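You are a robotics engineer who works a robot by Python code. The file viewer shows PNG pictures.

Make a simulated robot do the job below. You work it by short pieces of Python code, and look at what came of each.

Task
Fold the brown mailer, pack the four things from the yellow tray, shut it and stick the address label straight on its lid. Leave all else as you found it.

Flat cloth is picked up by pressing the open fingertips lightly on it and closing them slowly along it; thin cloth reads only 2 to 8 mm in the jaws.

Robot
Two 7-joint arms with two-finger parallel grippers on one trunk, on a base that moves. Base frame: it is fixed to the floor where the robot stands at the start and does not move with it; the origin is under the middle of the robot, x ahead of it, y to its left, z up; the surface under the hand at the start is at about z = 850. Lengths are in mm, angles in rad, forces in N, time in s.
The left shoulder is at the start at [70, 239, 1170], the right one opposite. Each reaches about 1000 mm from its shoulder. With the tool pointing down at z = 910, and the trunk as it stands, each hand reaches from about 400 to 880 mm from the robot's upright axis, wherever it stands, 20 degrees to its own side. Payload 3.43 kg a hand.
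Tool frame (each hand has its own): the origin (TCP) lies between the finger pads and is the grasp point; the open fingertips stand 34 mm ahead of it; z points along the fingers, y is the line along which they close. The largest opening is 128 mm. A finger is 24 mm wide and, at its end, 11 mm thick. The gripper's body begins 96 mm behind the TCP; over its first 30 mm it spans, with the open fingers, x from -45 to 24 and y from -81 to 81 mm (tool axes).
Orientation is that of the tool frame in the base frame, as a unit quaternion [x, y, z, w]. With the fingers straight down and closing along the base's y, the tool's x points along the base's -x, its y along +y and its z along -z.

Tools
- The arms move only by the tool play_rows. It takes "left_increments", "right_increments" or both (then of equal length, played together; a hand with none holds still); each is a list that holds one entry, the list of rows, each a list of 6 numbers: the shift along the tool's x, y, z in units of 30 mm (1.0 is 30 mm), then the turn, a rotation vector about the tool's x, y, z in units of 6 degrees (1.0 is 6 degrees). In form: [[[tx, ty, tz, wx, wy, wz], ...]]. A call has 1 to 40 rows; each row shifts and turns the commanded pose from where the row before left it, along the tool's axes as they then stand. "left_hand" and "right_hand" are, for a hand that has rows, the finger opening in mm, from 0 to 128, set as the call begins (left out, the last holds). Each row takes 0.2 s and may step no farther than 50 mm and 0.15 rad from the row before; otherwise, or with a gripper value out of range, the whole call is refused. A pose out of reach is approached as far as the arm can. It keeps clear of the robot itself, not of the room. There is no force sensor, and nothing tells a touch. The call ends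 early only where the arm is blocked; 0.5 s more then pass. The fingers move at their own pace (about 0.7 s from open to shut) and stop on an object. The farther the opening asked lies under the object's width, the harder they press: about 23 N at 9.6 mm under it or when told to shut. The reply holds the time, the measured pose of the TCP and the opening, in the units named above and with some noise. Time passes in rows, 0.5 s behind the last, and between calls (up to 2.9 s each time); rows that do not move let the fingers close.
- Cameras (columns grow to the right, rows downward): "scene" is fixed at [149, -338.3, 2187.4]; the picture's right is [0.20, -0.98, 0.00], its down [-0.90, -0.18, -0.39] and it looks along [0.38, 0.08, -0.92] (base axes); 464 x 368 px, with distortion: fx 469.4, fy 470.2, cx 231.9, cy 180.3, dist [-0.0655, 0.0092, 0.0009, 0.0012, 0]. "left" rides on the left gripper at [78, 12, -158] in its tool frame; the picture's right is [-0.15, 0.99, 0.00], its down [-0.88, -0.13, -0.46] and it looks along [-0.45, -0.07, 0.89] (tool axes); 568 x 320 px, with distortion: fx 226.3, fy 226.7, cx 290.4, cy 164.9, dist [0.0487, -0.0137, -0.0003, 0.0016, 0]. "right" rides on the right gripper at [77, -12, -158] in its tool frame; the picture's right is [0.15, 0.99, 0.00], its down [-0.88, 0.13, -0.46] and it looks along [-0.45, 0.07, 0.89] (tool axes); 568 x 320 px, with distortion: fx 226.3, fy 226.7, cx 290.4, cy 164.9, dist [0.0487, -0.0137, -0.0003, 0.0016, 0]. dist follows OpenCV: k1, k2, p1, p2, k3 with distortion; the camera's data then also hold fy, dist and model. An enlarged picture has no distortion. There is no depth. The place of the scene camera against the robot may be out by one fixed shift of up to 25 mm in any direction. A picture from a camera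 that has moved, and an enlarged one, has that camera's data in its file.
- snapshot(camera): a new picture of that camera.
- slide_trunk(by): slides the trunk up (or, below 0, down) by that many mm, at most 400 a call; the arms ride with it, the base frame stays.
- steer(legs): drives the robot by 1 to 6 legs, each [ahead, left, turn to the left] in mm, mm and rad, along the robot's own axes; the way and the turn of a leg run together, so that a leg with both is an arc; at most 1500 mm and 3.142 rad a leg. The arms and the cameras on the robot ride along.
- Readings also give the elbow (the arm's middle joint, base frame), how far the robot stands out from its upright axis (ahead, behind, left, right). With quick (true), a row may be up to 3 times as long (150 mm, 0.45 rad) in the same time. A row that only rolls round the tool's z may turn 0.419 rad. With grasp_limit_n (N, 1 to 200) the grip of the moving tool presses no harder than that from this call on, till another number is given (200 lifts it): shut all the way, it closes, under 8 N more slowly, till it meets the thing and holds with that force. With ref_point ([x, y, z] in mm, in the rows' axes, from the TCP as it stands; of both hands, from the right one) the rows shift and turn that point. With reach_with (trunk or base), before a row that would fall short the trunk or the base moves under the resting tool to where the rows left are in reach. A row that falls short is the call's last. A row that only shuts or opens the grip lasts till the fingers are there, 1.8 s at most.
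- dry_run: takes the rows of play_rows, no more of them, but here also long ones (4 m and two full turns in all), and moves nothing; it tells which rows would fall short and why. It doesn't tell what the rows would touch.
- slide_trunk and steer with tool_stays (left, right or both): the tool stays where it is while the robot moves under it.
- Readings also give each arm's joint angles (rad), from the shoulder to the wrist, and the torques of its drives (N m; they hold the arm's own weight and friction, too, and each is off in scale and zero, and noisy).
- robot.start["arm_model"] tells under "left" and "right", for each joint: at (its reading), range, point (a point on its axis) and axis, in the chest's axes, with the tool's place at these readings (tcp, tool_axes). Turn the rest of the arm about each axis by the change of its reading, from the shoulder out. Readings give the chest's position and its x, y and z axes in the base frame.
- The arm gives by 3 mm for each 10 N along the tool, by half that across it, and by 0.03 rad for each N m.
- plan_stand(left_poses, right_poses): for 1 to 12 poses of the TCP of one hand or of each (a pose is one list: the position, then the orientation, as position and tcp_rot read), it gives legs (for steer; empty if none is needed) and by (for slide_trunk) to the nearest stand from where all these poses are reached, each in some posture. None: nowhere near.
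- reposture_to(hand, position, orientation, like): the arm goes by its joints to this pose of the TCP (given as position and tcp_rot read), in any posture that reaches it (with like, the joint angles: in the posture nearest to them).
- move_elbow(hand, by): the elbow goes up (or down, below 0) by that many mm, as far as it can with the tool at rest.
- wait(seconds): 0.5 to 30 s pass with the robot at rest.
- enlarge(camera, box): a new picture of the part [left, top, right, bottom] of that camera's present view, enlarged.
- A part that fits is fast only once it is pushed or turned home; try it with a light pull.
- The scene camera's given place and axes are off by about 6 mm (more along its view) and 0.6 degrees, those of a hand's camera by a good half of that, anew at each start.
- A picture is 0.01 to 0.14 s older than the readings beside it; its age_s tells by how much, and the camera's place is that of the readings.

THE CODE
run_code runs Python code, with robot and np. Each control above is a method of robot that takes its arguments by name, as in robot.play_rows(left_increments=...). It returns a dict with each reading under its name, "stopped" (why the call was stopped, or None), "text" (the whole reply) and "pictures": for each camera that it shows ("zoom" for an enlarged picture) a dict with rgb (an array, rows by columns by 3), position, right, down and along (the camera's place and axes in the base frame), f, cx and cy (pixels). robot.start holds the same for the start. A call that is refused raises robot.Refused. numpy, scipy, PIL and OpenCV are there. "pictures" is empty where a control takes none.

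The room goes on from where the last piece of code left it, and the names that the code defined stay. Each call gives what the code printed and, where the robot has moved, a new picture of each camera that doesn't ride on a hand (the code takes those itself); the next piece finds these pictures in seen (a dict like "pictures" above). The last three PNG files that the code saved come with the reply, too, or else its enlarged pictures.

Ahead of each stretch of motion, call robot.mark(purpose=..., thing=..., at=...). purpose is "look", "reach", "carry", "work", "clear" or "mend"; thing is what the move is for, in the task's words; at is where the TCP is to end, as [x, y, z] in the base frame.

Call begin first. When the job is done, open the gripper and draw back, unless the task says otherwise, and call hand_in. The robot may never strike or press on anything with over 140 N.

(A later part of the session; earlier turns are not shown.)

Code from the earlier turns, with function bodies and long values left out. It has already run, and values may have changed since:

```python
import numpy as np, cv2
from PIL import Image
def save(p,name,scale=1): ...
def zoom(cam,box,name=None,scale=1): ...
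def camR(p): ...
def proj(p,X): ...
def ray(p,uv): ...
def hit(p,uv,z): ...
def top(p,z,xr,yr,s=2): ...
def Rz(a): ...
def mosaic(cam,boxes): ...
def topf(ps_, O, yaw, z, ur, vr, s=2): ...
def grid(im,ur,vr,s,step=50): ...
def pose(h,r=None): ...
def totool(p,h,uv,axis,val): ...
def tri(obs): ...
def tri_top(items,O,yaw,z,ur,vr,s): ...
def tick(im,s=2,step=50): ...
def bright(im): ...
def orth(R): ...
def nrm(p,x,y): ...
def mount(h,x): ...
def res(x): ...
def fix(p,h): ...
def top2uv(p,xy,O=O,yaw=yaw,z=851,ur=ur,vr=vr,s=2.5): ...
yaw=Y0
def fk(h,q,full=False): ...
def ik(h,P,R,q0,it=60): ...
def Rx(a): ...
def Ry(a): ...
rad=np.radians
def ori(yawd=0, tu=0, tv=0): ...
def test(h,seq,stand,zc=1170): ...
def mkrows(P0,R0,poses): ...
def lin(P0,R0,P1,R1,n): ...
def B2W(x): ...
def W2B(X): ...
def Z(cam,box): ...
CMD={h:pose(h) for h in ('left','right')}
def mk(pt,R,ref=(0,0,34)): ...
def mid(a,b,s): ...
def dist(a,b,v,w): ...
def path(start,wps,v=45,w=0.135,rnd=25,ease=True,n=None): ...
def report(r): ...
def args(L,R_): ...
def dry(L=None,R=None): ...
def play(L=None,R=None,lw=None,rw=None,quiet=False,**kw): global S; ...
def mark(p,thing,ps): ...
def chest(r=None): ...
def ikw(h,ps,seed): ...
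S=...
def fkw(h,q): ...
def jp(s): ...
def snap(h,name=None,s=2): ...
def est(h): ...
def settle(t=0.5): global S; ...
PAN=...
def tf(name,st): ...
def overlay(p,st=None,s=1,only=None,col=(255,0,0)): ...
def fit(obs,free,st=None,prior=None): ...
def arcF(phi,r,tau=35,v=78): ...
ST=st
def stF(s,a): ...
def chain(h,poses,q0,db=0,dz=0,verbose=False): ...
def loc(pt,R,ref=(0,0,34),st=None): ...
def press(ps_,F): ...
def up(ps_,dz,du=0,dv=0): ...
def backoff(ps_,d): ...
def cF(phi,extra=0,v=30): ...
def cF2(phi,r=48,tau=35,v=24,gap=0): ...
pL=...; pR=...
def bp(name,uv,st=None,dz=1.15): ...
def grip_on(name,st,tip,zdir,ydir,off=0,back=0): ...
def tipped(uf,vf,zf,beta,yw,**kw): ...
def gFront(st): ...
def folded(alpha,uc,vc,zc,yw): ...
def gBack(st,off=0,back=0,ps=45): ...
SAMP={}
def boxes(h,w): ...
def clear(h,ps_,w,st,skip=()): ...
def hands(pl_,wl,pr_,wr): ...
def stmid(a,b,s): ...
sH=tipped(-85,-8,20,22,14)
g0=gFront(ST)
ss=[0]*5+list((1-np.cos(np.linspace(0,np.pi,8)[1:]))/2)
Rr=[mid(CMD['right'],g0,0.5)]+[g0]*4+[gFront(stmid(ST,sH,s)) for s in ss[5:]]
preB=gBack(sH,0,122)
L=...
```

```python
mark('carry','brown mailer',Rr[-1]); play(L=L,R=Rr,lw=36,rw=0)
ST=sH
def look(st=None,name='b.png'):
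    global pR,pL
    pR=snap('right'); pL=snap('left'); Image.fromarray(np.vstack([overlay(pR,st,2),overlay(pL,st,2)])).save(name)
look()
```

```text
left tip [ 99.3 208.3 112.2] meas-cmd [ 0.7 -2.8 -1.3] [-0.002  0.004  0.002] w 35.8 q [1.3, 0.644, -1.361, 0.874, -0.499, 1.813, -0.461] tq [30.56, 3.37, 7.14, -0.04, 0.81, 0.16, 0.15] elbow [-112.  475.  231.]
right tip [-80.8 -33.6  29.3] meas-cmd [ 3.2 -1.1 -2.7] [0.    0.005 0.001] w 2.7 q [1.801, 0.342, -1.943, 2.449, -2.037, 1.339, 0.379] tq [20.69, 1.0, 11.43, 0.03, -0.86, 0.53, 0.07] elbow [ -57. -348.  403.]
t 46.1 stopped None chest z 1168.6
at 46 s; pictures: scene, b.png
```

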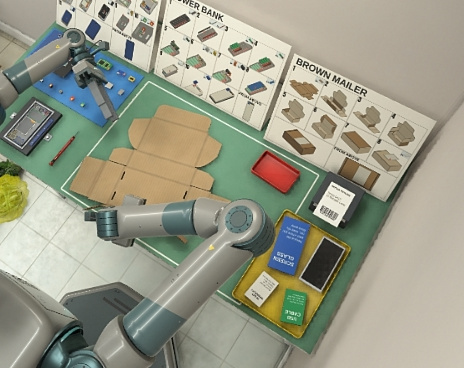

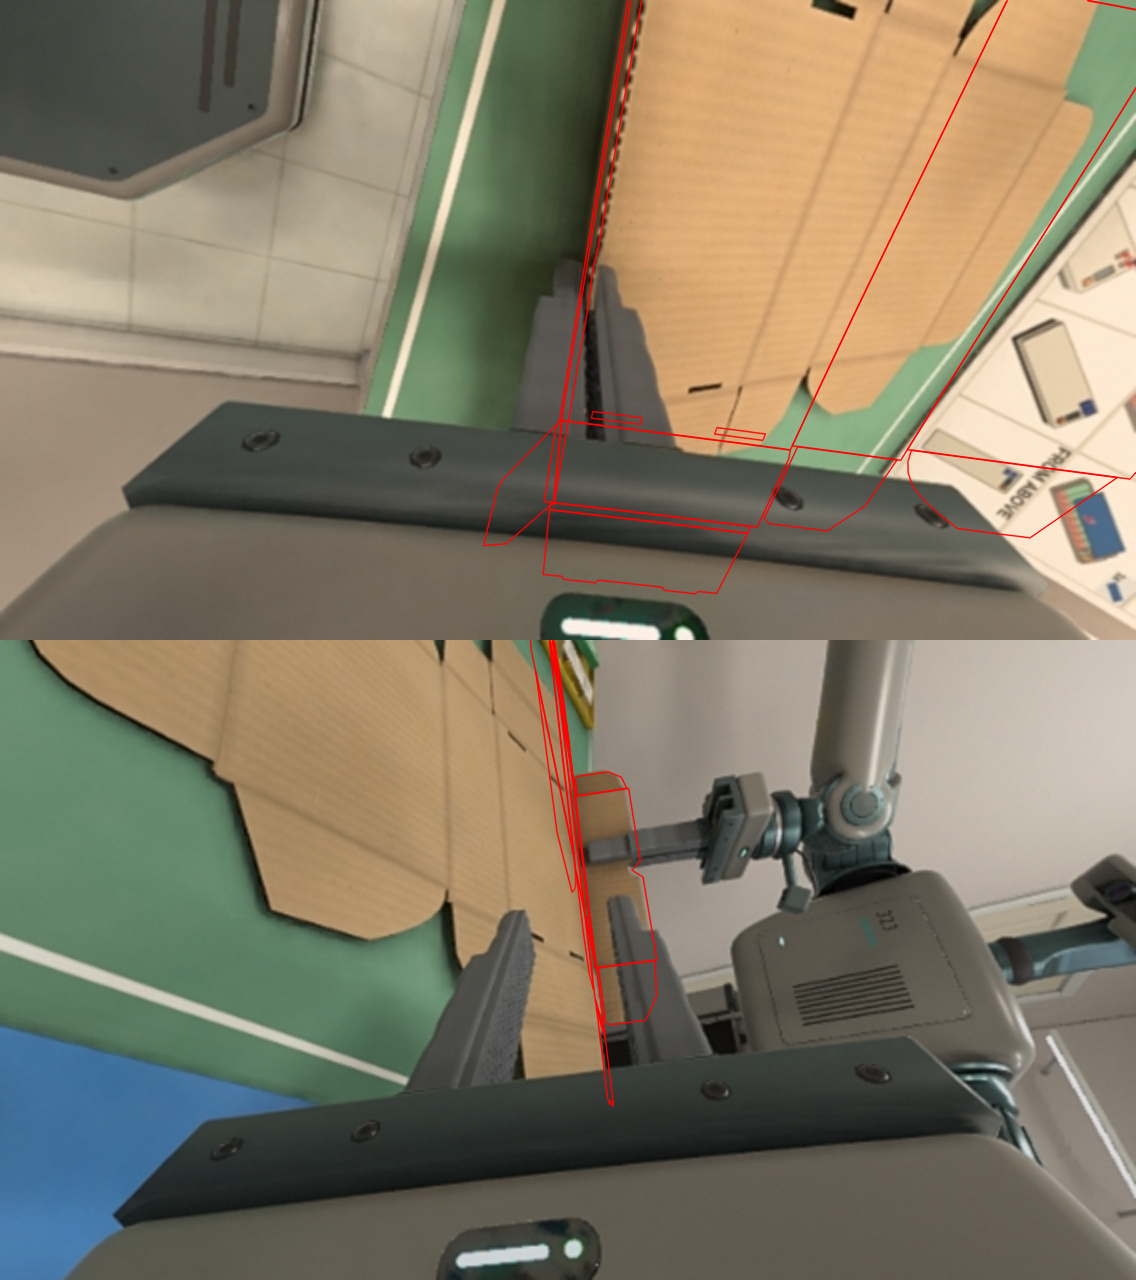

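```python
obs=[(pL,2,'flapL',(232,150.3),(272,906-640)),(pL,2,'flapL',(186,150.3),(368,938-640)),(pL,2,'lid',(258,96.7),(215,771-640)),(pL,2,'back',(128.7,104.7),(448,901-640)),(pL,2,'floor',(34.9,-101.3),(517,741-640)),(pL,2,'floor',(-34.9,-101.3),(556,783-640)),(pL,2,'floor',(-34.9,101.3),(576,956-640)),(pL,2,'front',(-128.5,104.7),(657,960-640)),(pL,2,'front',(-128.5,-104.7),(627,789-640)),
(pR,2,'floor',(34.9,-101.3),(705,388)),(pR,2,'floor',(34.9,101.3),(835,7)),(pR,2,'lid',(258,96.7),(1066,91)),(pR,2,'flapR',(186,-150.3),(833,414)),(pR,2,'flapR',(232,-150.3),(871,408)),(pR,2,'lid',(258,-96.7),(916,347)),(pR,2,'back',(128.7,-104.7),(803,376))]
st=fit(obs,['u','v','z','yaw','pitch','roll','front','back','lid'],dict(ST,pitch=2,front=66,z=15))
for n,q in (('floor',(-66,0)),('floor',(66,0)),('lid',(128.7,0)),('lid',(258,0)),('tuck',(314.5,0))): print(n,bp(n,q,st).round(1))
Image.fromarray(np.vstack([overlay(pR,st,2),overlay(pL,st,2)])).save('b.png'); ST=st
```

```text
{'u': -18.6, 'v': 7.6, 'z': 14.2, 'yaw': 14.1, 'pitch': 4.2, 'roll': -0.0, 'front': 59.0, 'back': 2.6, 'lid': -1.0} res mm [-0.8  2.1 -0.   1.  -0.6  0.2  1.  -0.9  0.2  0.1  2.7 -1.3  1.5 -0.4
 -2.7 -0.6 -0.8 -0.3 -0.  -1.4 -0.7 -0.3  0.9  0.4 -0.3 -0.4 -2.5 -1.9
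  0.8  4.1  1.2 -0.7]
floor [-82.4  -8.4  20.2]
floor [45.3 23.6 10.5]
lid [106.1  38.8   8.6]
lid [231.3  70.3   2.7]
tuck [2.861e+02 8.400e+01 1.000e-01]
at 46 s; pictures: b.png
```

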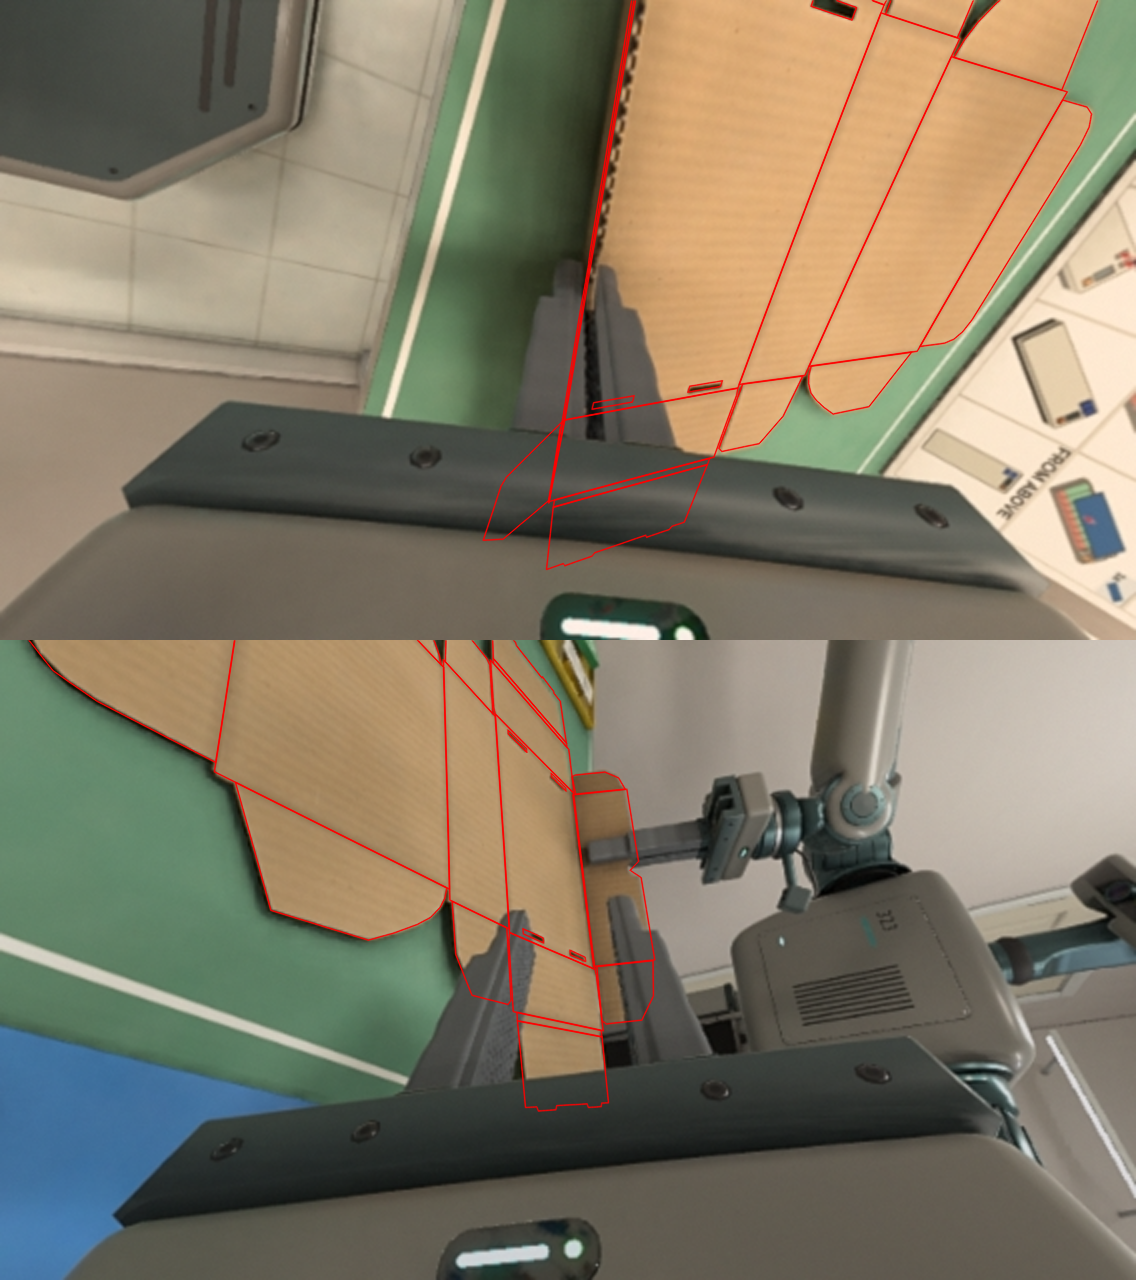

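```python
sR0=dict(sH); sR1=tipped(-85,-8,112,15,14,roll=20); sE=tipped(-85,-8,112,-11,14,roll=20,front=64,back=2)
for n,q in (('inR',(60,-238)),('flapR',(232,-150)),('tuck',(314,-70)),('back',(97,82))): print(n,bp(n,q,sE).round())
ss=(1-np.cos(np.linspace(0,np.pi,8)[1:]))/2
Rr=[gFront(stmid(sR0,sR1,s)) for s in ss]
preB=gBack(sE,0,135); L=path(CMD['left'],[preB],n=7)
print(W2B(preB[0]),len(L))
for i in range(len(L)): print(i,clear('left',L[i],36,stmid(ST,sE,ss[min(i,len(ss)-1)]))[:2])
if dry(L=L,R=Rr):
    mark('carry','brown mailer',Rr[-1]); play(L=L,R=Rr); ST=sE; look()
```

```text
inR [  87. -187.    9.]
flapR [230. -57.  12.]
tuck [289.  41.  26.]
back [ 50. 115. 113.]
[135.11877331 259.20446879 135.1258776 ] 7
0 [(73.9, 'body', 'table'), (78.7, 'tip-', 'flapL')]
1 [(64.7, 'tip-', 'flapL'), (77.1, 'body', 'table')]
2 [(44.6, 'tip-', 'flapL'), (62.7, 'shank-', 'flapL')]
3 [(26.3, 'tip-', 'flapL'), (50.6, 'shank-', 'flapL')]
4 [(20.5, 'tip-', 'flapL'), (43.2, 'tip+', 'flapL')]
5 [(21.8, 'tip-', 'flapL'), (30.2, 'tip+', 'flapL')]
6 [(24.0, 'tip-', 'flapL'), (25.7, 'tip+', 'flapL')]
dry: left hand would fall short: row 6 (row 6: joint 6 at its end (1 is at the shoulder); short by 4.0 mm and 0.07 rad; no clear posture reaches the last pose from here; it does with the base 100.0 mm ahead and 0.0 to the left; it does with the tool turned by [0.262, -0.401, 0.209] rad about the base axes; with reach_with the robot looks for a place from which the rows are in reach)
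at 46 s; pictures: scene
```

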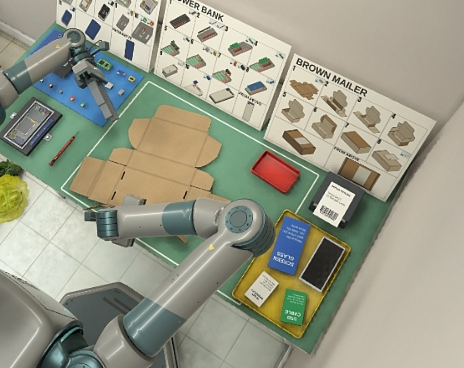

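```python
sR1=tipped(-85,-12,112,15,21,roll=20); sE=tipped(-85,-12,112,-11,21,roll=20,front=64,back=2)
def gBack(st,off=0,sh=(0,0),ps=45): return grip_on('back',st,(97+sh[0],82+sh[1]),(-np.sin(rad(ps)),-np.cos(rad(ps)),0),(0,0,1),off,0)
Rr=[gFront(stmid(sR0,sR1,s)) for s in ss]
preB=gBack(sE,0,(55,112)); L=path(CMD['left'],[preB],n=7)
print(W2B(preB[0]),len(L))
for i in range(len(L)): print(i,clear('left',L[i],36,stmid(ST,sE,ss[min(i,len(ss)-1)]))[:2])
if dry(L=L,R=Rr):
    mark('carry','brown mailer',Rr[-1]); play(L=L,R=Rr); ST=sE; look()
```

```text
[ 58.81256072 278.20740292 146.73063741] 7
0 [(74.4, 'body', 'table'), (80.0, 'tip-', 'flapL')]
1 [(69.4, 'tip-', 'flapL'), (75.7, 'tip-', 'earBL')]
2 [(53.7, 'tip-', 'flapL'), (60.2, 'tip-', 'earBL')]
3 [(40.3, 'tip-', 'flapL'), (49.2, 'tip-', 'earBL')]
4 [(38.3, 'tip-', 'flapL'), (46.8, 'tip-', 'earBL')]
5 [(42.7, 'tip-', 'flapL'), (48.5, 'tip+', 'flapL')]
6 [(45.4, 'tip-', 'flapL'), (46.1, 'tip+', 'flapL')]
dry: every row is in reach
left tip [ 44.2 245.3 140.4] meas-cmd [-1.  -2.2 -1.5] [ 0.003 -0.004 -0.001] w 35.8 q [1.292, 0.881, -1.463, 1.18, -0.286, 1.663, 0.168] tq [26.07, 3.27, 8.63, -0.77, 0.9, 0.28, 0.18] elbow [-178.  553.  244.]
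right tip [-78.4 -38.2 114. ] meas-cmd [ 0.1  0.1 -1.6] [ 0.    -0.    -0.002] w 2.7 q [1.874, 0.686, -1.796, 2.363, -1.614, 0.983, -0.176] tq [21.65, -1.76, 12.52, -1.32, -0.49, -0.28, 0.01] elbow [-126. -481.  419.]
t 48.6 stopped None chest z 1171.2
at 49 s; pictures: scene, b.png
```

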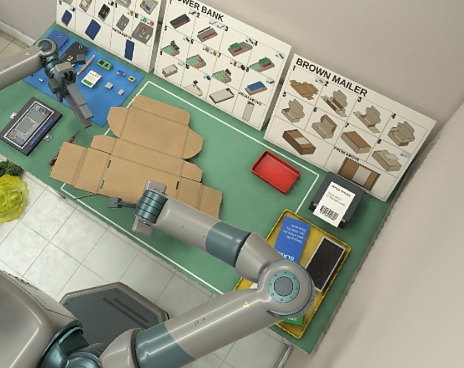

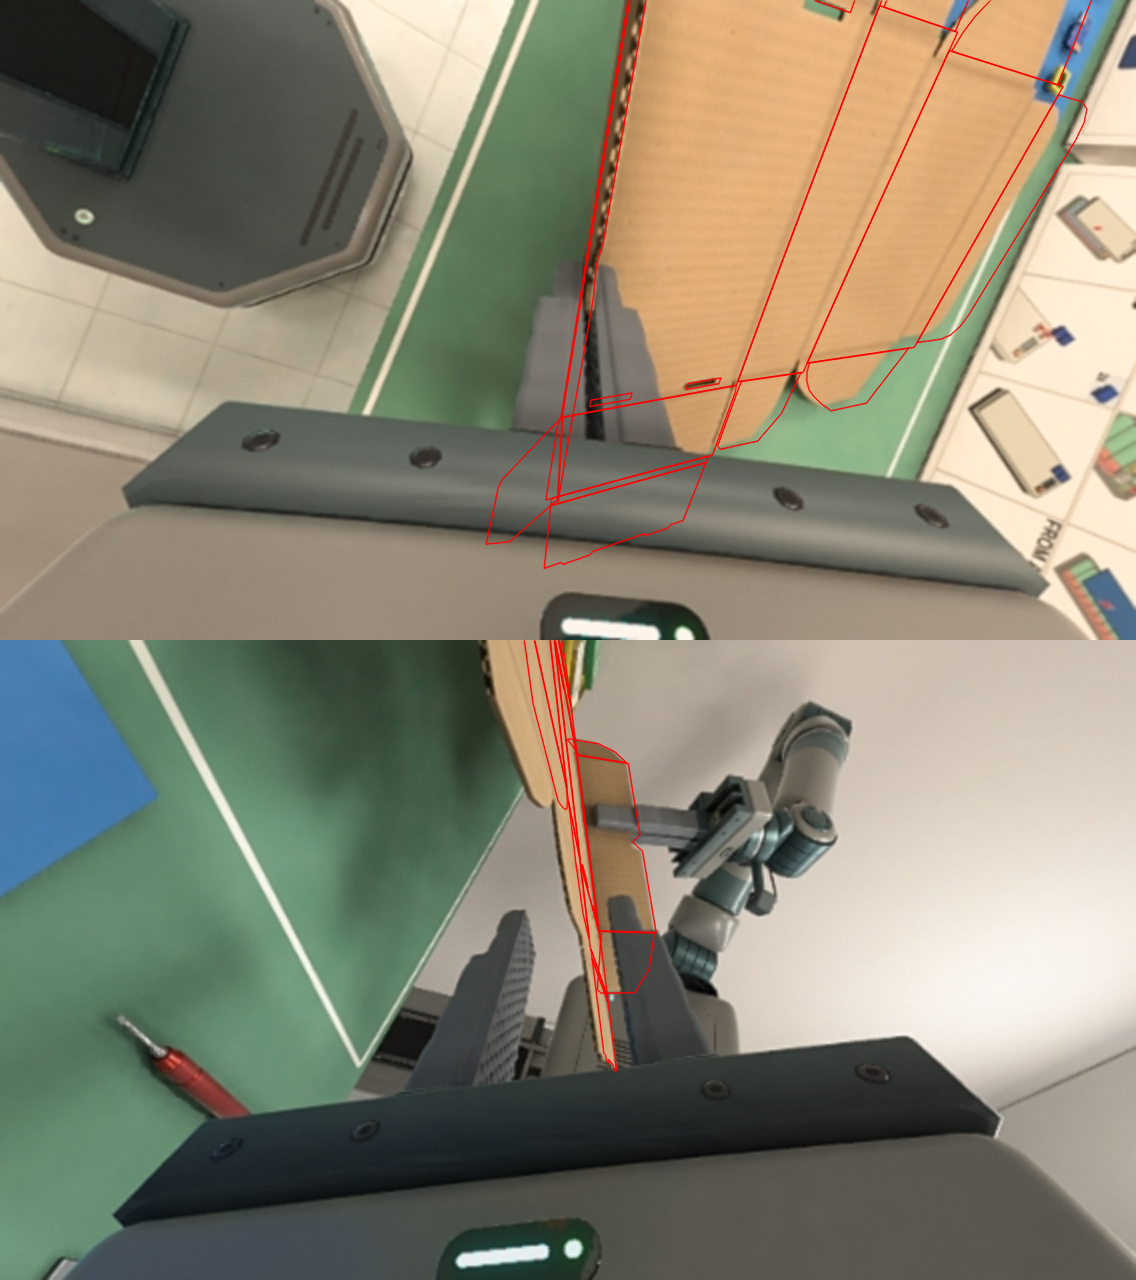

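```python
obs=[(pR,2,'floor',(34.9,-101.3),(701,383)),(pR,2,'floor',(34.9,101.3),(823,8)),(pR,2,'lid',(258,96.7),(1035,95)),(pR,2,'flapR',(186,-150.3),(822,405)),(pR,2,'lid',(258,-96.7),(899,338)),(pR,2,'back',(128.7,104.7),(947,38)),
(pL,2,'front',(-128.5,104.7),(655,932-640)),(pL,2,'front',(-128.5,-104.7),(628,763-640)),(pL,2,'flapL',(186,150.3),(541,806-640)),(pL,2,'flapL',(232,150.3),(492,695-640)),(pL,2,'earBL',(110.7,166.3),(579,935-640)),(pL,2,'inL',(60.3,237.7),(603,1058-640))]
st=fit(obs,['u','v','z','yaw','pitch','roll','front','back','lid'],ST)
for n,q in (('floor',(-66,0)),('floor',(66,0)),('back',(97,82)),('lid',(258,0)),('tuck',(314.5,-70))): print(n,bp(n,q,st).round(1))
Image.fromarray(np.vstack([overlay(pR,st,2),overlay(pL,st,2)])).save('b.png'); ST=st
CMD['left']=est('left')
L=path(CMD['left'],[gBack(ST,0,(45,70)),gBack(ST)],v=28,rnd=20)
for p_ in L: print(clear('left',p_,36,ST)[:3])
dry(L=L)
```

```text
{'u': -26.6, 'v': 14.9, 'z': 98.5, 'yaw': 20.8, 'pitch': 11.7, 'roll': 19.8, 'front': 64.2, 'back': 1.1, 'lid': -3.5} res mm [ -0.5  -0.    2.4  -3.7   0.7  -6.8  -0.9   1.4  -2.3   3.8   0.2  -2.1
  -0.1  -0.4  -0.5  -0.1  -1.7  -2.4   1.5   3.9  -2.1 -13.2  -2.8  -4.3]
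floor [-85.  -12.6 112.1]
floor [32.6 41.7 86.9]
back [ 33.  126.5 109.4]
lid [202.4 121.7  46.4]
tuck [275.3  83.9   9.8]
[(36.6, 'tip-', 'flapL'), (40.9, 'tip-', 'earBL'), (41.6, 'tip+', 'flapL')]
[(22.5, 'tip-', 'flapL'), (25.9, 'tip-', 'earBL'), (26.1, 'tip+', 'flapL')]
[(16.8, 'tip-', 'earBL'), (16.9, 'tip+', 'earBL'), (16.9, 'tip-', 'flapL')]
[(15.0, 'shank-', 'flapL'), (15.5, 'tip-', 'flapL'), (16.8, 'tip-', 'back')]
[(13.8, 'shank-', 'flapL'), (14.4, 'body', 'flapL'), (16.3, 'tip-', 'flapL')]
[(5.7, 'body', 'flapL'), (13.4, 'shank-', 'flapL'), (16.8, 'shank+', 'earBL')]
dry: every row is in reach
at 49 s; pictures: scene, b.png
```

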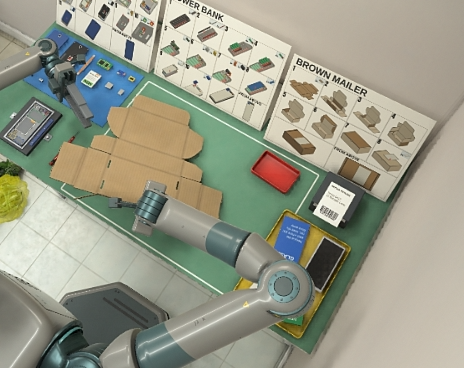

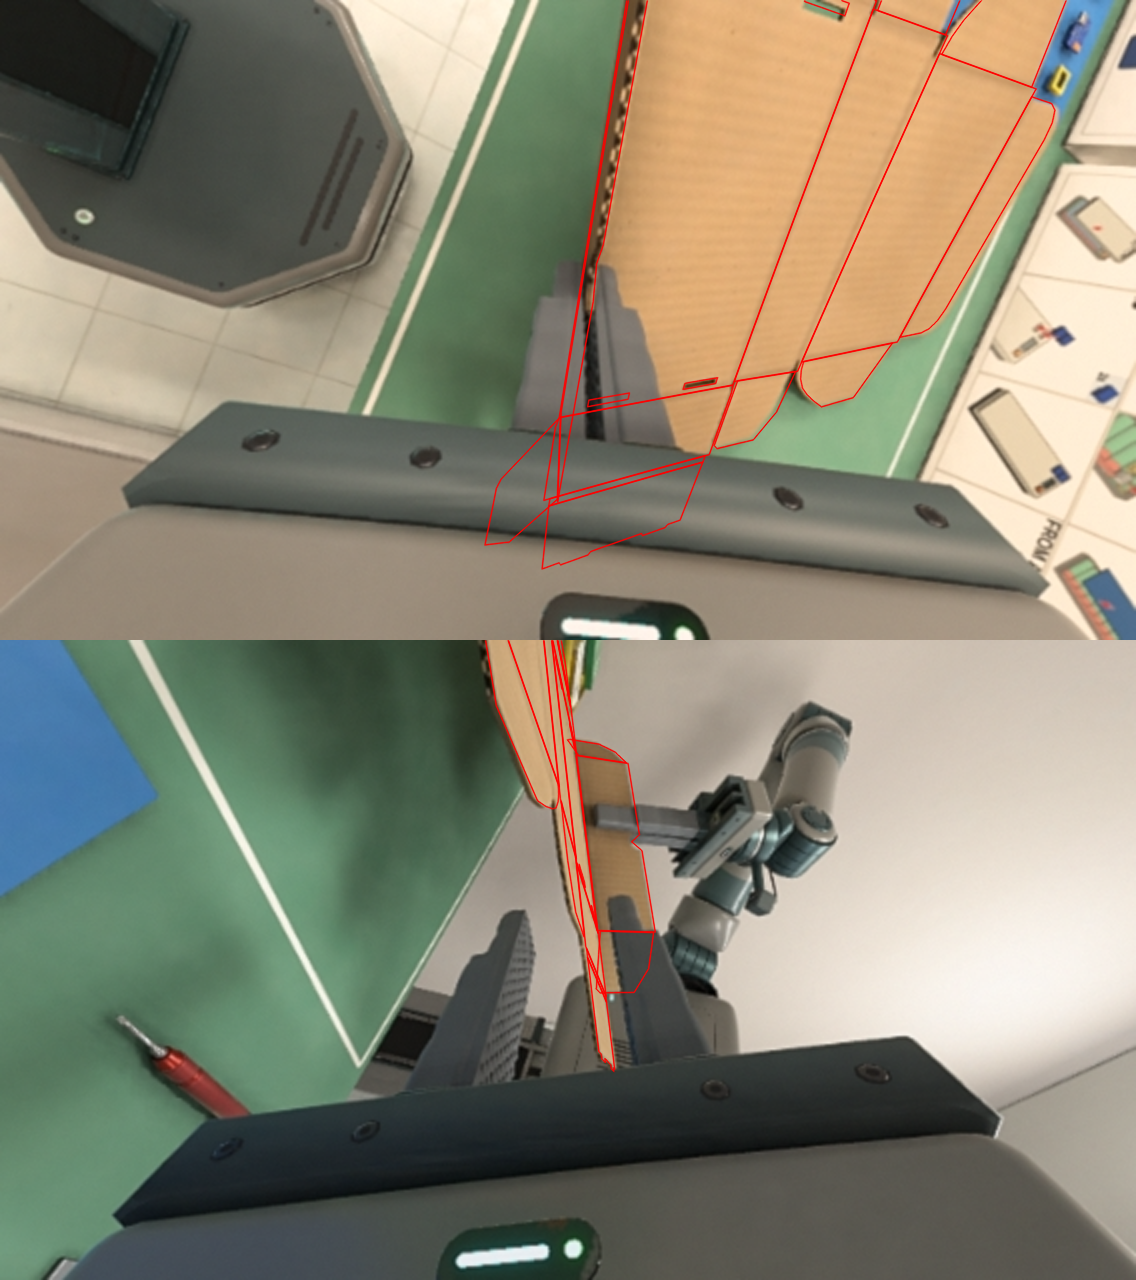

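```python
def gBack(st,off=0,sh=(0,0),ps=45): return grip_on('back',st,(97+sh[0],84+sh[1]),(-np.sin(rad(ps)),-np.cos(rad(ps)),0),(0,0,1),off,0)
L=path(CMD['left'],[gBack(ST,0,(45,70)),gBack(ST)],v=28,rnd=20)
mark('reach','brown mailer',L[-1]); play(L=L,quiet=True)
play(L=[L[-1]],lw=0); look()
```

```text
left tip [ 35.2 127.4 112.2] meas-cmd [ 3.2 -1.1  3. ] [-0.004  0.004 -0.001] w 2.9 q [1.237, 0.785, -1.48, 1.353, -0.284, 1.391, 0.195] tq [27.29, 3.74, 9.55, -0.28, 0.99, 0.23, 0.19] elbow [-156.  525.  216.]
right tip [-78.1 -38.5 114. ] meas-cmd [ 0.4 -0.2 -1.6] [ 0.001  0.001 -0.002] w 2.7 q [1.876, 0.686, -1.794, 2.361, -1.609, 0.984, -0.18] tq [19.26, -0.87, 12.76, -1.73, -0.53, -0.48, 0.07] elbow [-126. -481.  419.]
t 50.7 stopped None chest z 1170.7
at 51 s; pictures: scene, b.png
```

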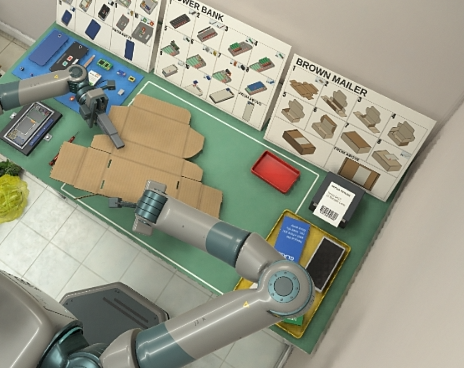

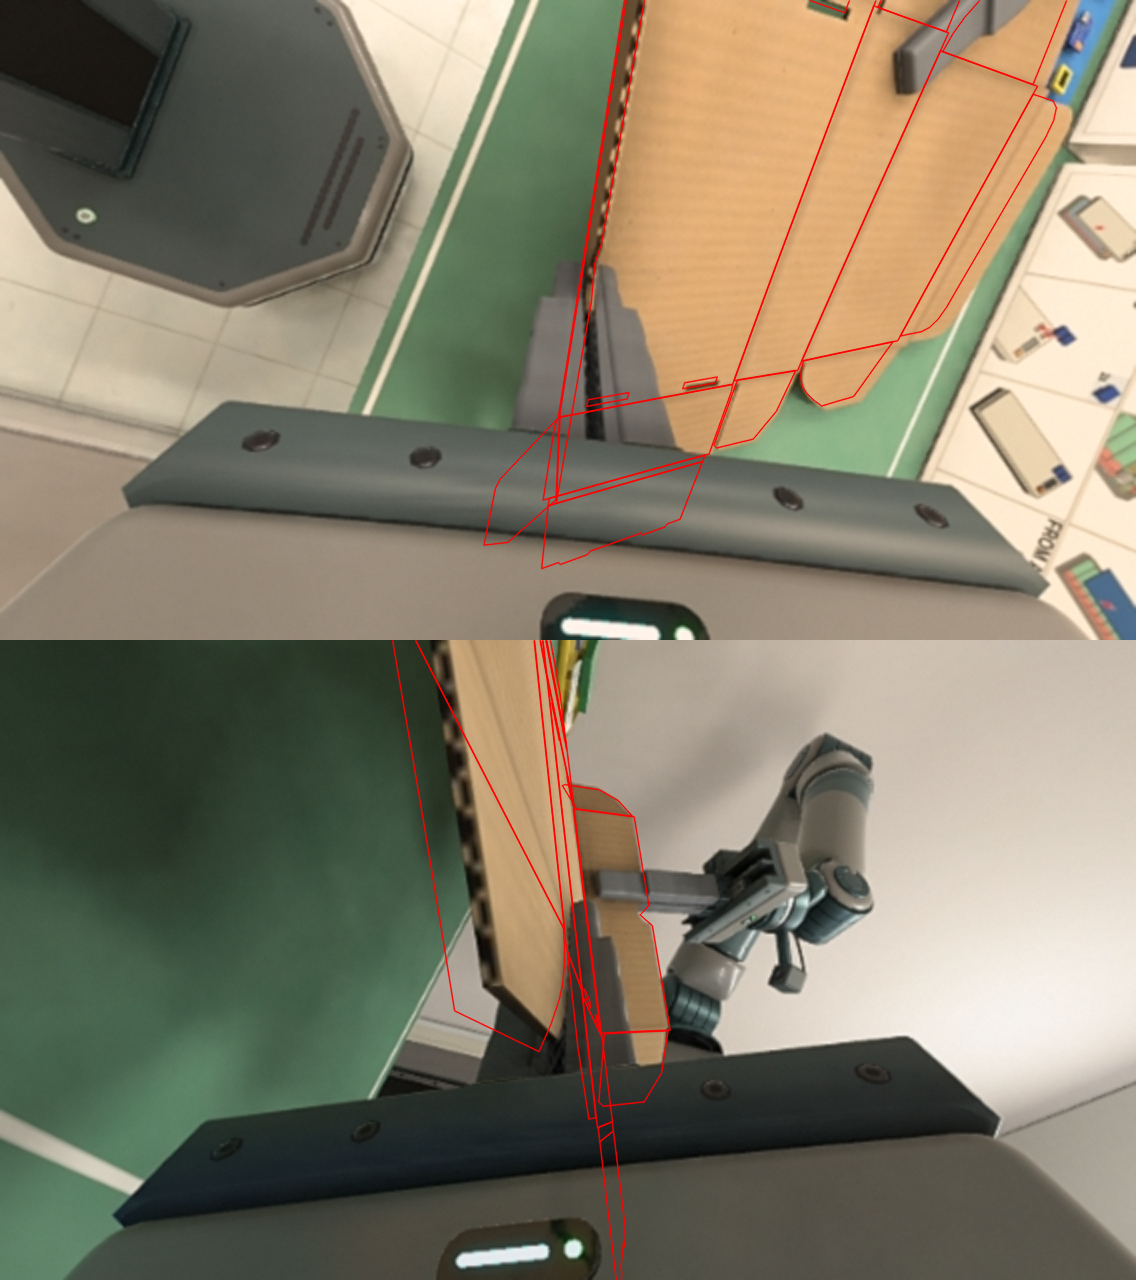

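```python
CMD['left']=est('left')
Rb_,tb_=tf('back',ST); Pl=W2B(CMD['left'][0]); Rl=Rz(-yaw)@CMD['left'][1]
tipf=Rb_.T@(Pl+34*Rl[:,2]-tb_); print('tip on wall',tipf.round(1),(Rb_.T@Rl).round(2))
GB=(tipf[0],tipf[1])
def gBack(st,off=0,sh=(0,0),ps=45): return grip_on('back',st,(GB[0]+sh[0],GB[1]+sh[1]),(-np.sin(rad(ps)),-np.cos(rad(ps)),0),(0,0,1),off,0)
def wallstate(al,uc,vc,zc,yw,roll=0):
    sl=min(al,np.degrees(np.arcsin(min(1,max(0,zc-1.5)/132))))
    st=dict(ST,yaw=yw,roll=roll,pitch=-sl,back=al-sl,lid=0,front=89,u=0,v=0,z=0); c=bp('floor',(66,0),st,0); st.update(u=uc-c[0],v=vc-c[1],z=zc-c[2]); return st
key=[(2,34,34,88,17,14),(14,37,22,72,12,5),(23,39,12,52,7,0),(34,41,4,26,2,0),(48,41,0,4,0,0),(60,41,0,1.5,0,0)]+[(a,41,0,1.5,0,0) for a in np.linspace(70,141,9)]
sts=[wallstate(*k) for k in key]
for k,s_ in zip(key,sts):
    lo=min((round(float((np.c_[SAMP[n],np.zeros(len(SAMP[n]))]@tf(n,s_)[0].T+tf(n,s_)[1])[:,2].min())),n) for n in PAN)
    print(k[0],lo,clear('left',gBack(s_),3,s_,('back','earBL','lid','flapL'))[:2])
L=[CMD['left']]*4+path(CMD['left'],[gBack(s_) for s_ in sts],v=30,w=0.13,rnd=0)
waitR=mk([-135,-215,95],ori(-90))
Rr=[CMD['right']]+path(CMD['right'],[backoff(CMD['right'],75),up(waitR,70,0,30),waitR],v=45,rnd=30)
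print(len(L),len(Rr)); dry(L=L,R=Rr)
```

```text
tip on wall [99.  83.3  2.9] [[ 0.71  0.   -0.71]
 [-0.71  0.   -0.71]
 [-0.    1.    0.  ]]
2 (26, 'inR') [(23.4, 'tip+', 'floor'), (23.4, 'tip-', 'floor')]
14 (21, 'inR') [(23.4, 'tip+', 'floor'), (23.4, 'tip-', 'floor')]
23 (-7, 'earFL') [(23.4, 'tip+', 'floor'), (23.4, 'tip-', 'floor')]
34 (-1, 'earFL') [(21.7, 'body', 'table'), (23.4, 'tip+', 'floor')]
48 (1, 'floor') [(13.8, 'tip-', 'table'), (23.2, 'tip+', 'table')]
60 (2, 'back') [(16.5, 'tip-', 'table'), (23.4, 'tip+', 'floor')]
70.0 (2, 'back') [(20.2, 'tip-', 'table'), (23.4, 'tip+', 'floor')]
78.875 (2, 'back') [(23.1, 'tip-', 'table'), (23.4, 'tip+', 'floor')]
87.75 (2, 'back') [(23.4, 'tip+', 'floor'), (23.4, 'tip-', 'floor')]
96.625 (2, 'back') [(21.9, 'tip+', 'floor'), (23.4, 'tip-', 'floor')]
105.5 (2, 'back') [(19.2, 'tip+', 'floor'), (21.8, 'tip+', 'table')]
114.375 (2, 'back') [(16.2, 'tip+', 'floor'), (18.6, 'tip+', 'table')]
123.25 (2, 'back') [(12.5, 'tip+', 'floor'), (15.1, 'tip+', 'table')]
132.125 (2, 'back') [(8.9, 'tip+', 'floor'), (11.3, 'tip+', 'table')]
141.0 (2, 'back') [(5.0, 'body', 'inL'), (5.4, 'tip+', 'floor')]
28 9
dry: every row is in reach
at 51 s; pictures: scene
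```

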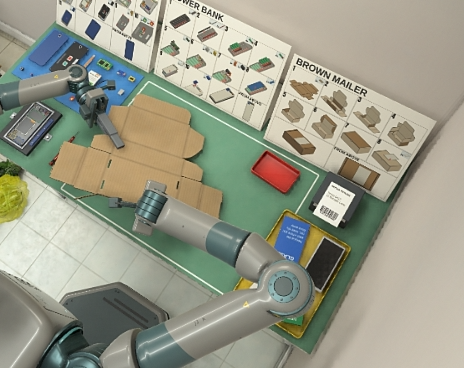

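```python
L=[CMD['left']]*4+path(CMD['left'],[gBack(s_) for s_ in sts[:11]],v=30,w=0.13,rnd=0)
Rr=[CMD['right']]+path(CMD['right'],[backoff(CMD['right'],75),up(waitR,70,0,30),(waitR,15)],v=45,rnd=30)
mark('work','brown mailer',L[-1]); play(L=L,R=Rr,rw=64); ST=sts[10]; look()
```

```text
left tip [28.5 83.2 32.8] meas-cmd [-3.7 -0.2 -0.4] [0.001 0.005 0.003] w 2.9 q [1.251, 0.922, -1.445, 2.079, -1.63, 0.744, -0.611] tq [22.03, 3.29, 9.8, -0.25, -0.22, -0.95, 0.1] elbow [-193.  566.  235.]
right tip [-134.2 -215.7   92. ] meas-cmd [ 0.8 -0.8 -3. ] [0.003 0.001 0.005] w 64.0 q [2.023, 0.869, -1.962, 2.457, -1.417, 1.325, -0.058] tq [16.22, -2.89, 11.27, -2.73, -0.26, 0.32, 0.06] elbow [-188. -545.  438.]
t 57.2 stopped None chest z 1169.6
at 57 s; pictures: scene, b.png
```

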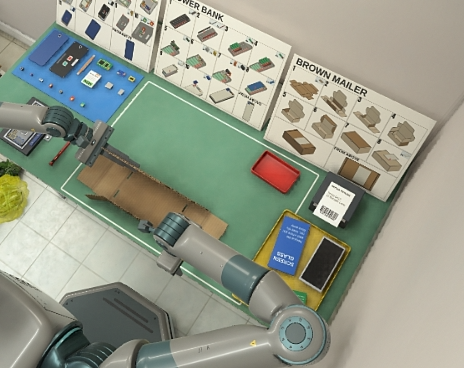

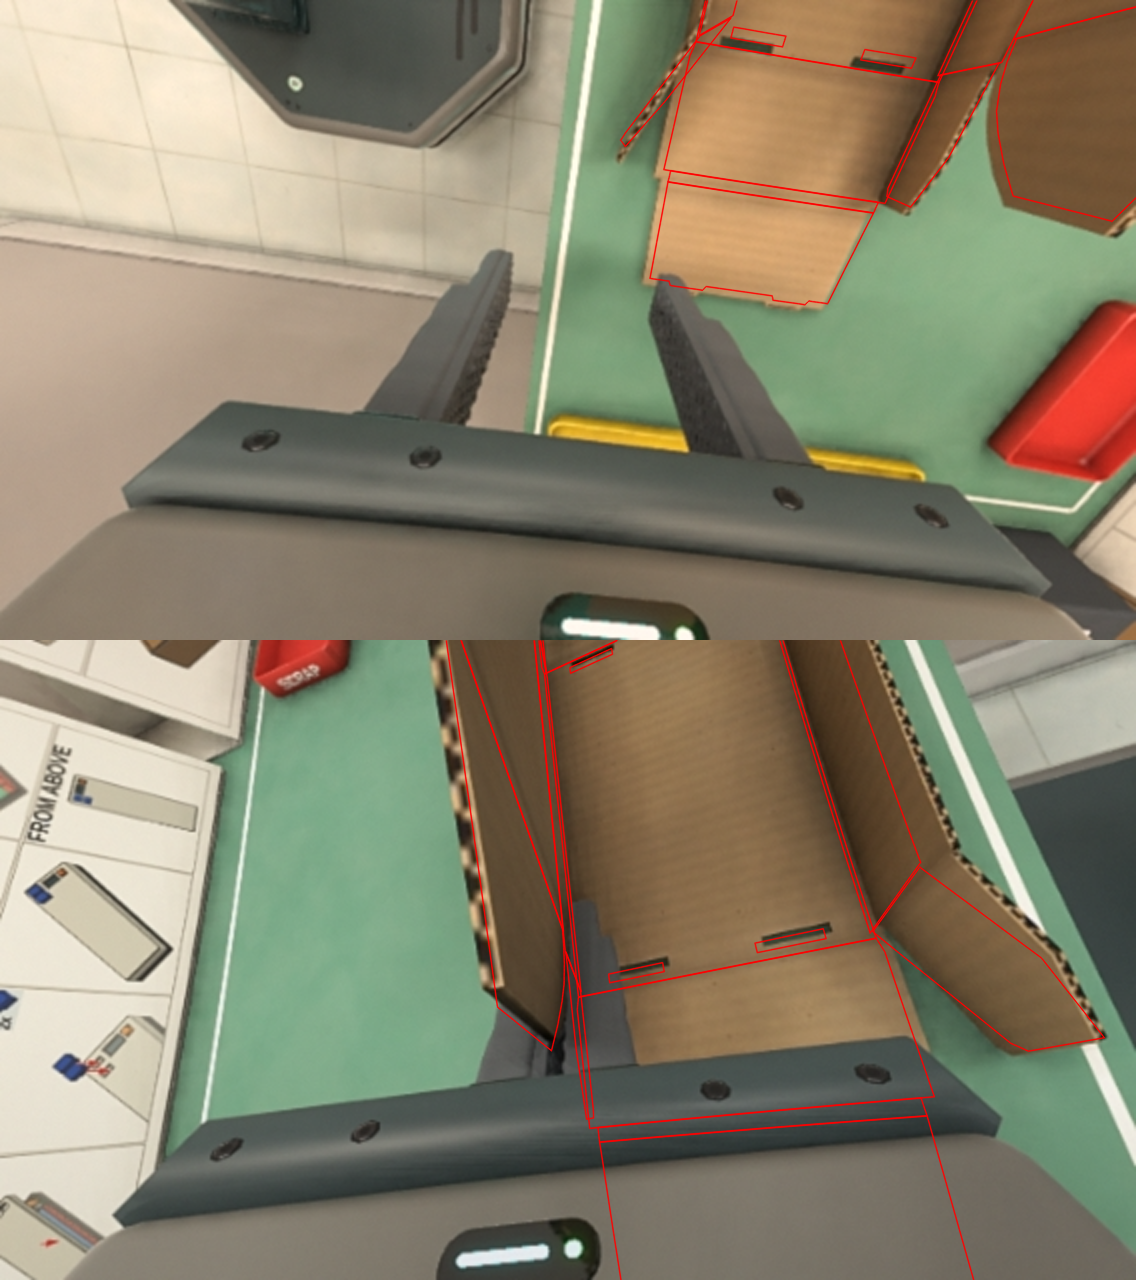

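```python
obs=[(pL,2,'floor',(-34.9,101.3),(796,936-640)),(pL,2,'floor',(34.9,101.3),(645,968-640)),(pL,2,'floor',(34.9,-101.3),(592,657-640)),(pL,2,'front',(-128.5,104.7),(951,853-640)),(pL,2,'earFL',(-110.7,166.3),(1100,1038-640)),(pL,2,'flapL',(232,150.3),(500,990-640)),
(pR,2,'floor',(-34.9,-101.3),(747,46)),(pR,2,'floor',(34.9,-101.3),(878,67)),(pR,2,'inR',(-60.3,-237.7),(644,281)),(pR,2,'inR',(60.3,-237.7),(824,308)),(pR,2,'earFR',(-110.7,-166.3),(623,160)),(pR,2,'earBR',(110.7,-166.3),(905,212)),(pR,2,'flapR',(186,-150.3),(1003,205)),(pR,2,'flapR',(232,-150.3),(1112,233))]
st=fit(obs,['u','v','z','yaw','roll','pitch','front','back','earFL','earFR','lid'],ST)
L=path(CMD['left'],[gBack(s_) for s_ in sts[11:]],v=30,w=0.12,rnd=0)
mark('work','brown mailer',L[-1]); play(L=L); ST=dict(st,back=141); look()
```

```text
{'u': -28.1, 'v': -3.4, 'z': -1.8, 'yaw': 0.3, 'roll': -0.2, 'pitch': -2.6, 'front': 85.0, 'back': 103.4, 'earFL': -25.3, 'earFR': -21.8, 'lid': -2.3} res mm [-0.3 -0.6 -1.2 -1.1  1.8 -0.3  0.3 -0.3 -1.1 -1.8  0.7 -0.5  0.7 -0.6
  0.6 -1.4  0.6 -0.5 -0.8 -0.5 -0.2  0.4 -1.3 -0.1  2.  -0.7 -0.5 -0.4]
left tip [13.  83.4 23.7] meas-cmd [-2.3  0.   1.7] [ 0.007  0.007 -0.002] w 3.1 q [0.862, 0.997, -1.293, 2.334, -2.667, 0.597, -0.363] tq [14.63, 7.15, 5.86, 2.09, -0.24, -0.37, 0.06] elbow [-264.  588.  162.]
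right tip [-134.1 -215.5   91.9] meas-cmd [ 0.8 -0.6 -3.1] [ 0.004 -0.001  0.002] w 64.0 q [2.021, 0.867, -1.962, 2.456, -1.417, 1.323, -0.059] tq [17.62, -3.24, 12.09, -1.66, -0.11, 0.39, -0.1] elbow [-188. -545.  438.]
t 59.0 stopped None chest z 1169.5
at 59 s; pictures: scene, b.png
```

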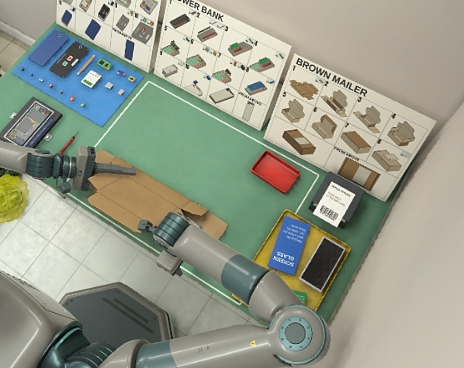

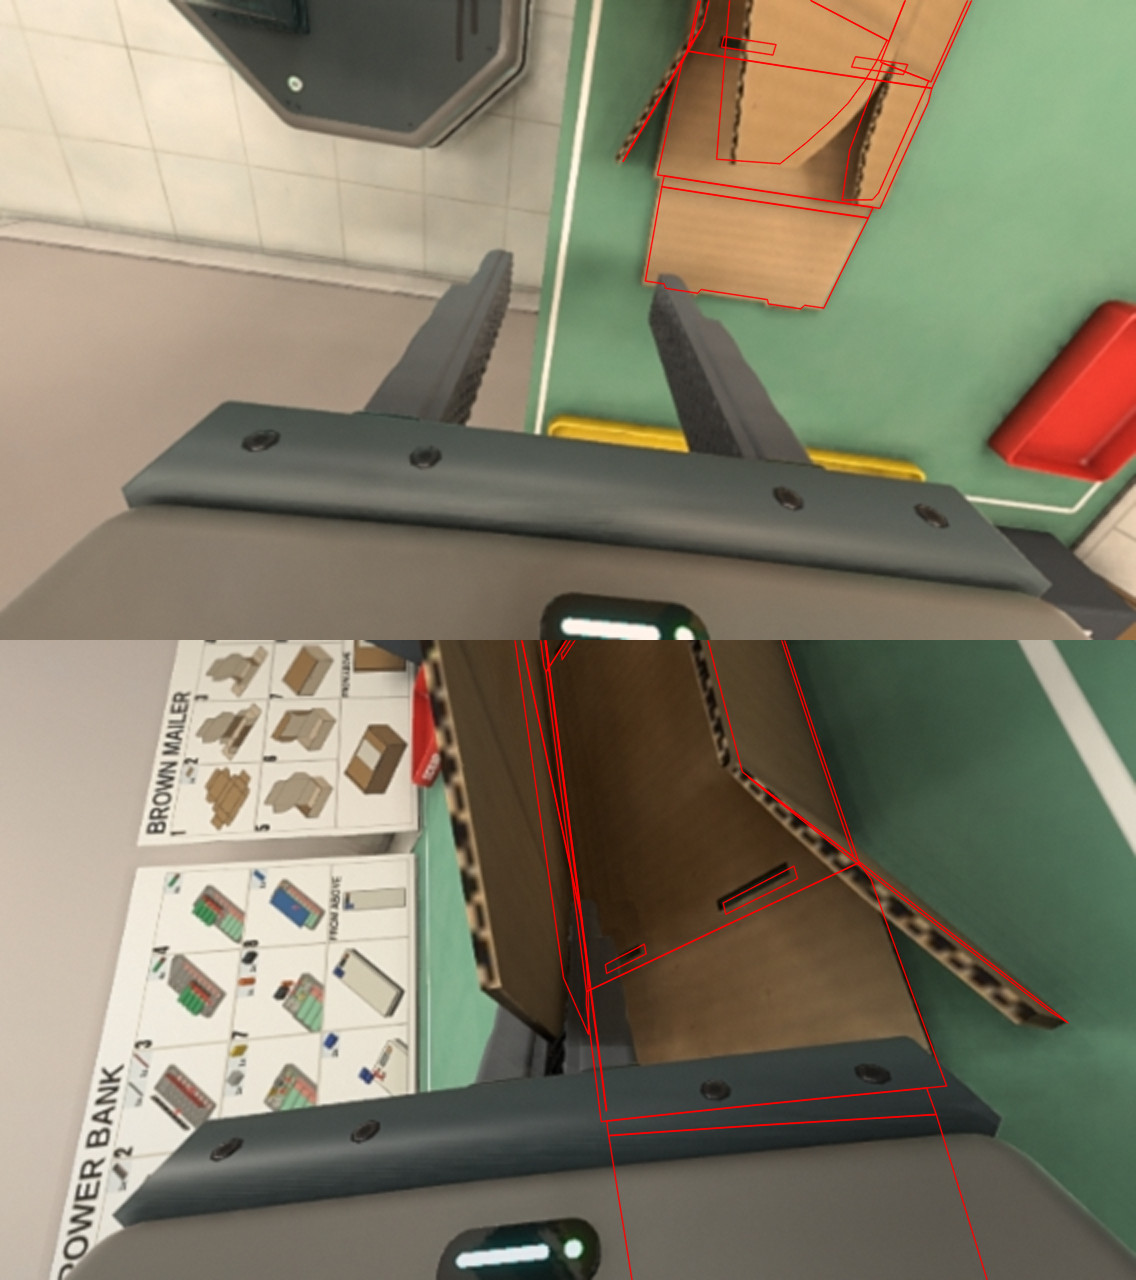

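```python
S=robot.wait(seconds=15)
s90=wallstate(86,41,0,1.5,0,0)
L=path(CMD['left'],[gBack(wallstate(a,41,0,1.5,0,0)) for a in np.linspace(130,86,6)],v=30,w=0.13,rnd=0)
mark('work','brown mailer',L[-1]); play(L=L,quiet=True)
ST=dict(ST,back=86,pitch=0,z=1.2,roll=0); look(name='a.png')
```

```text
at 77 s; pictures: scene, a.png
```

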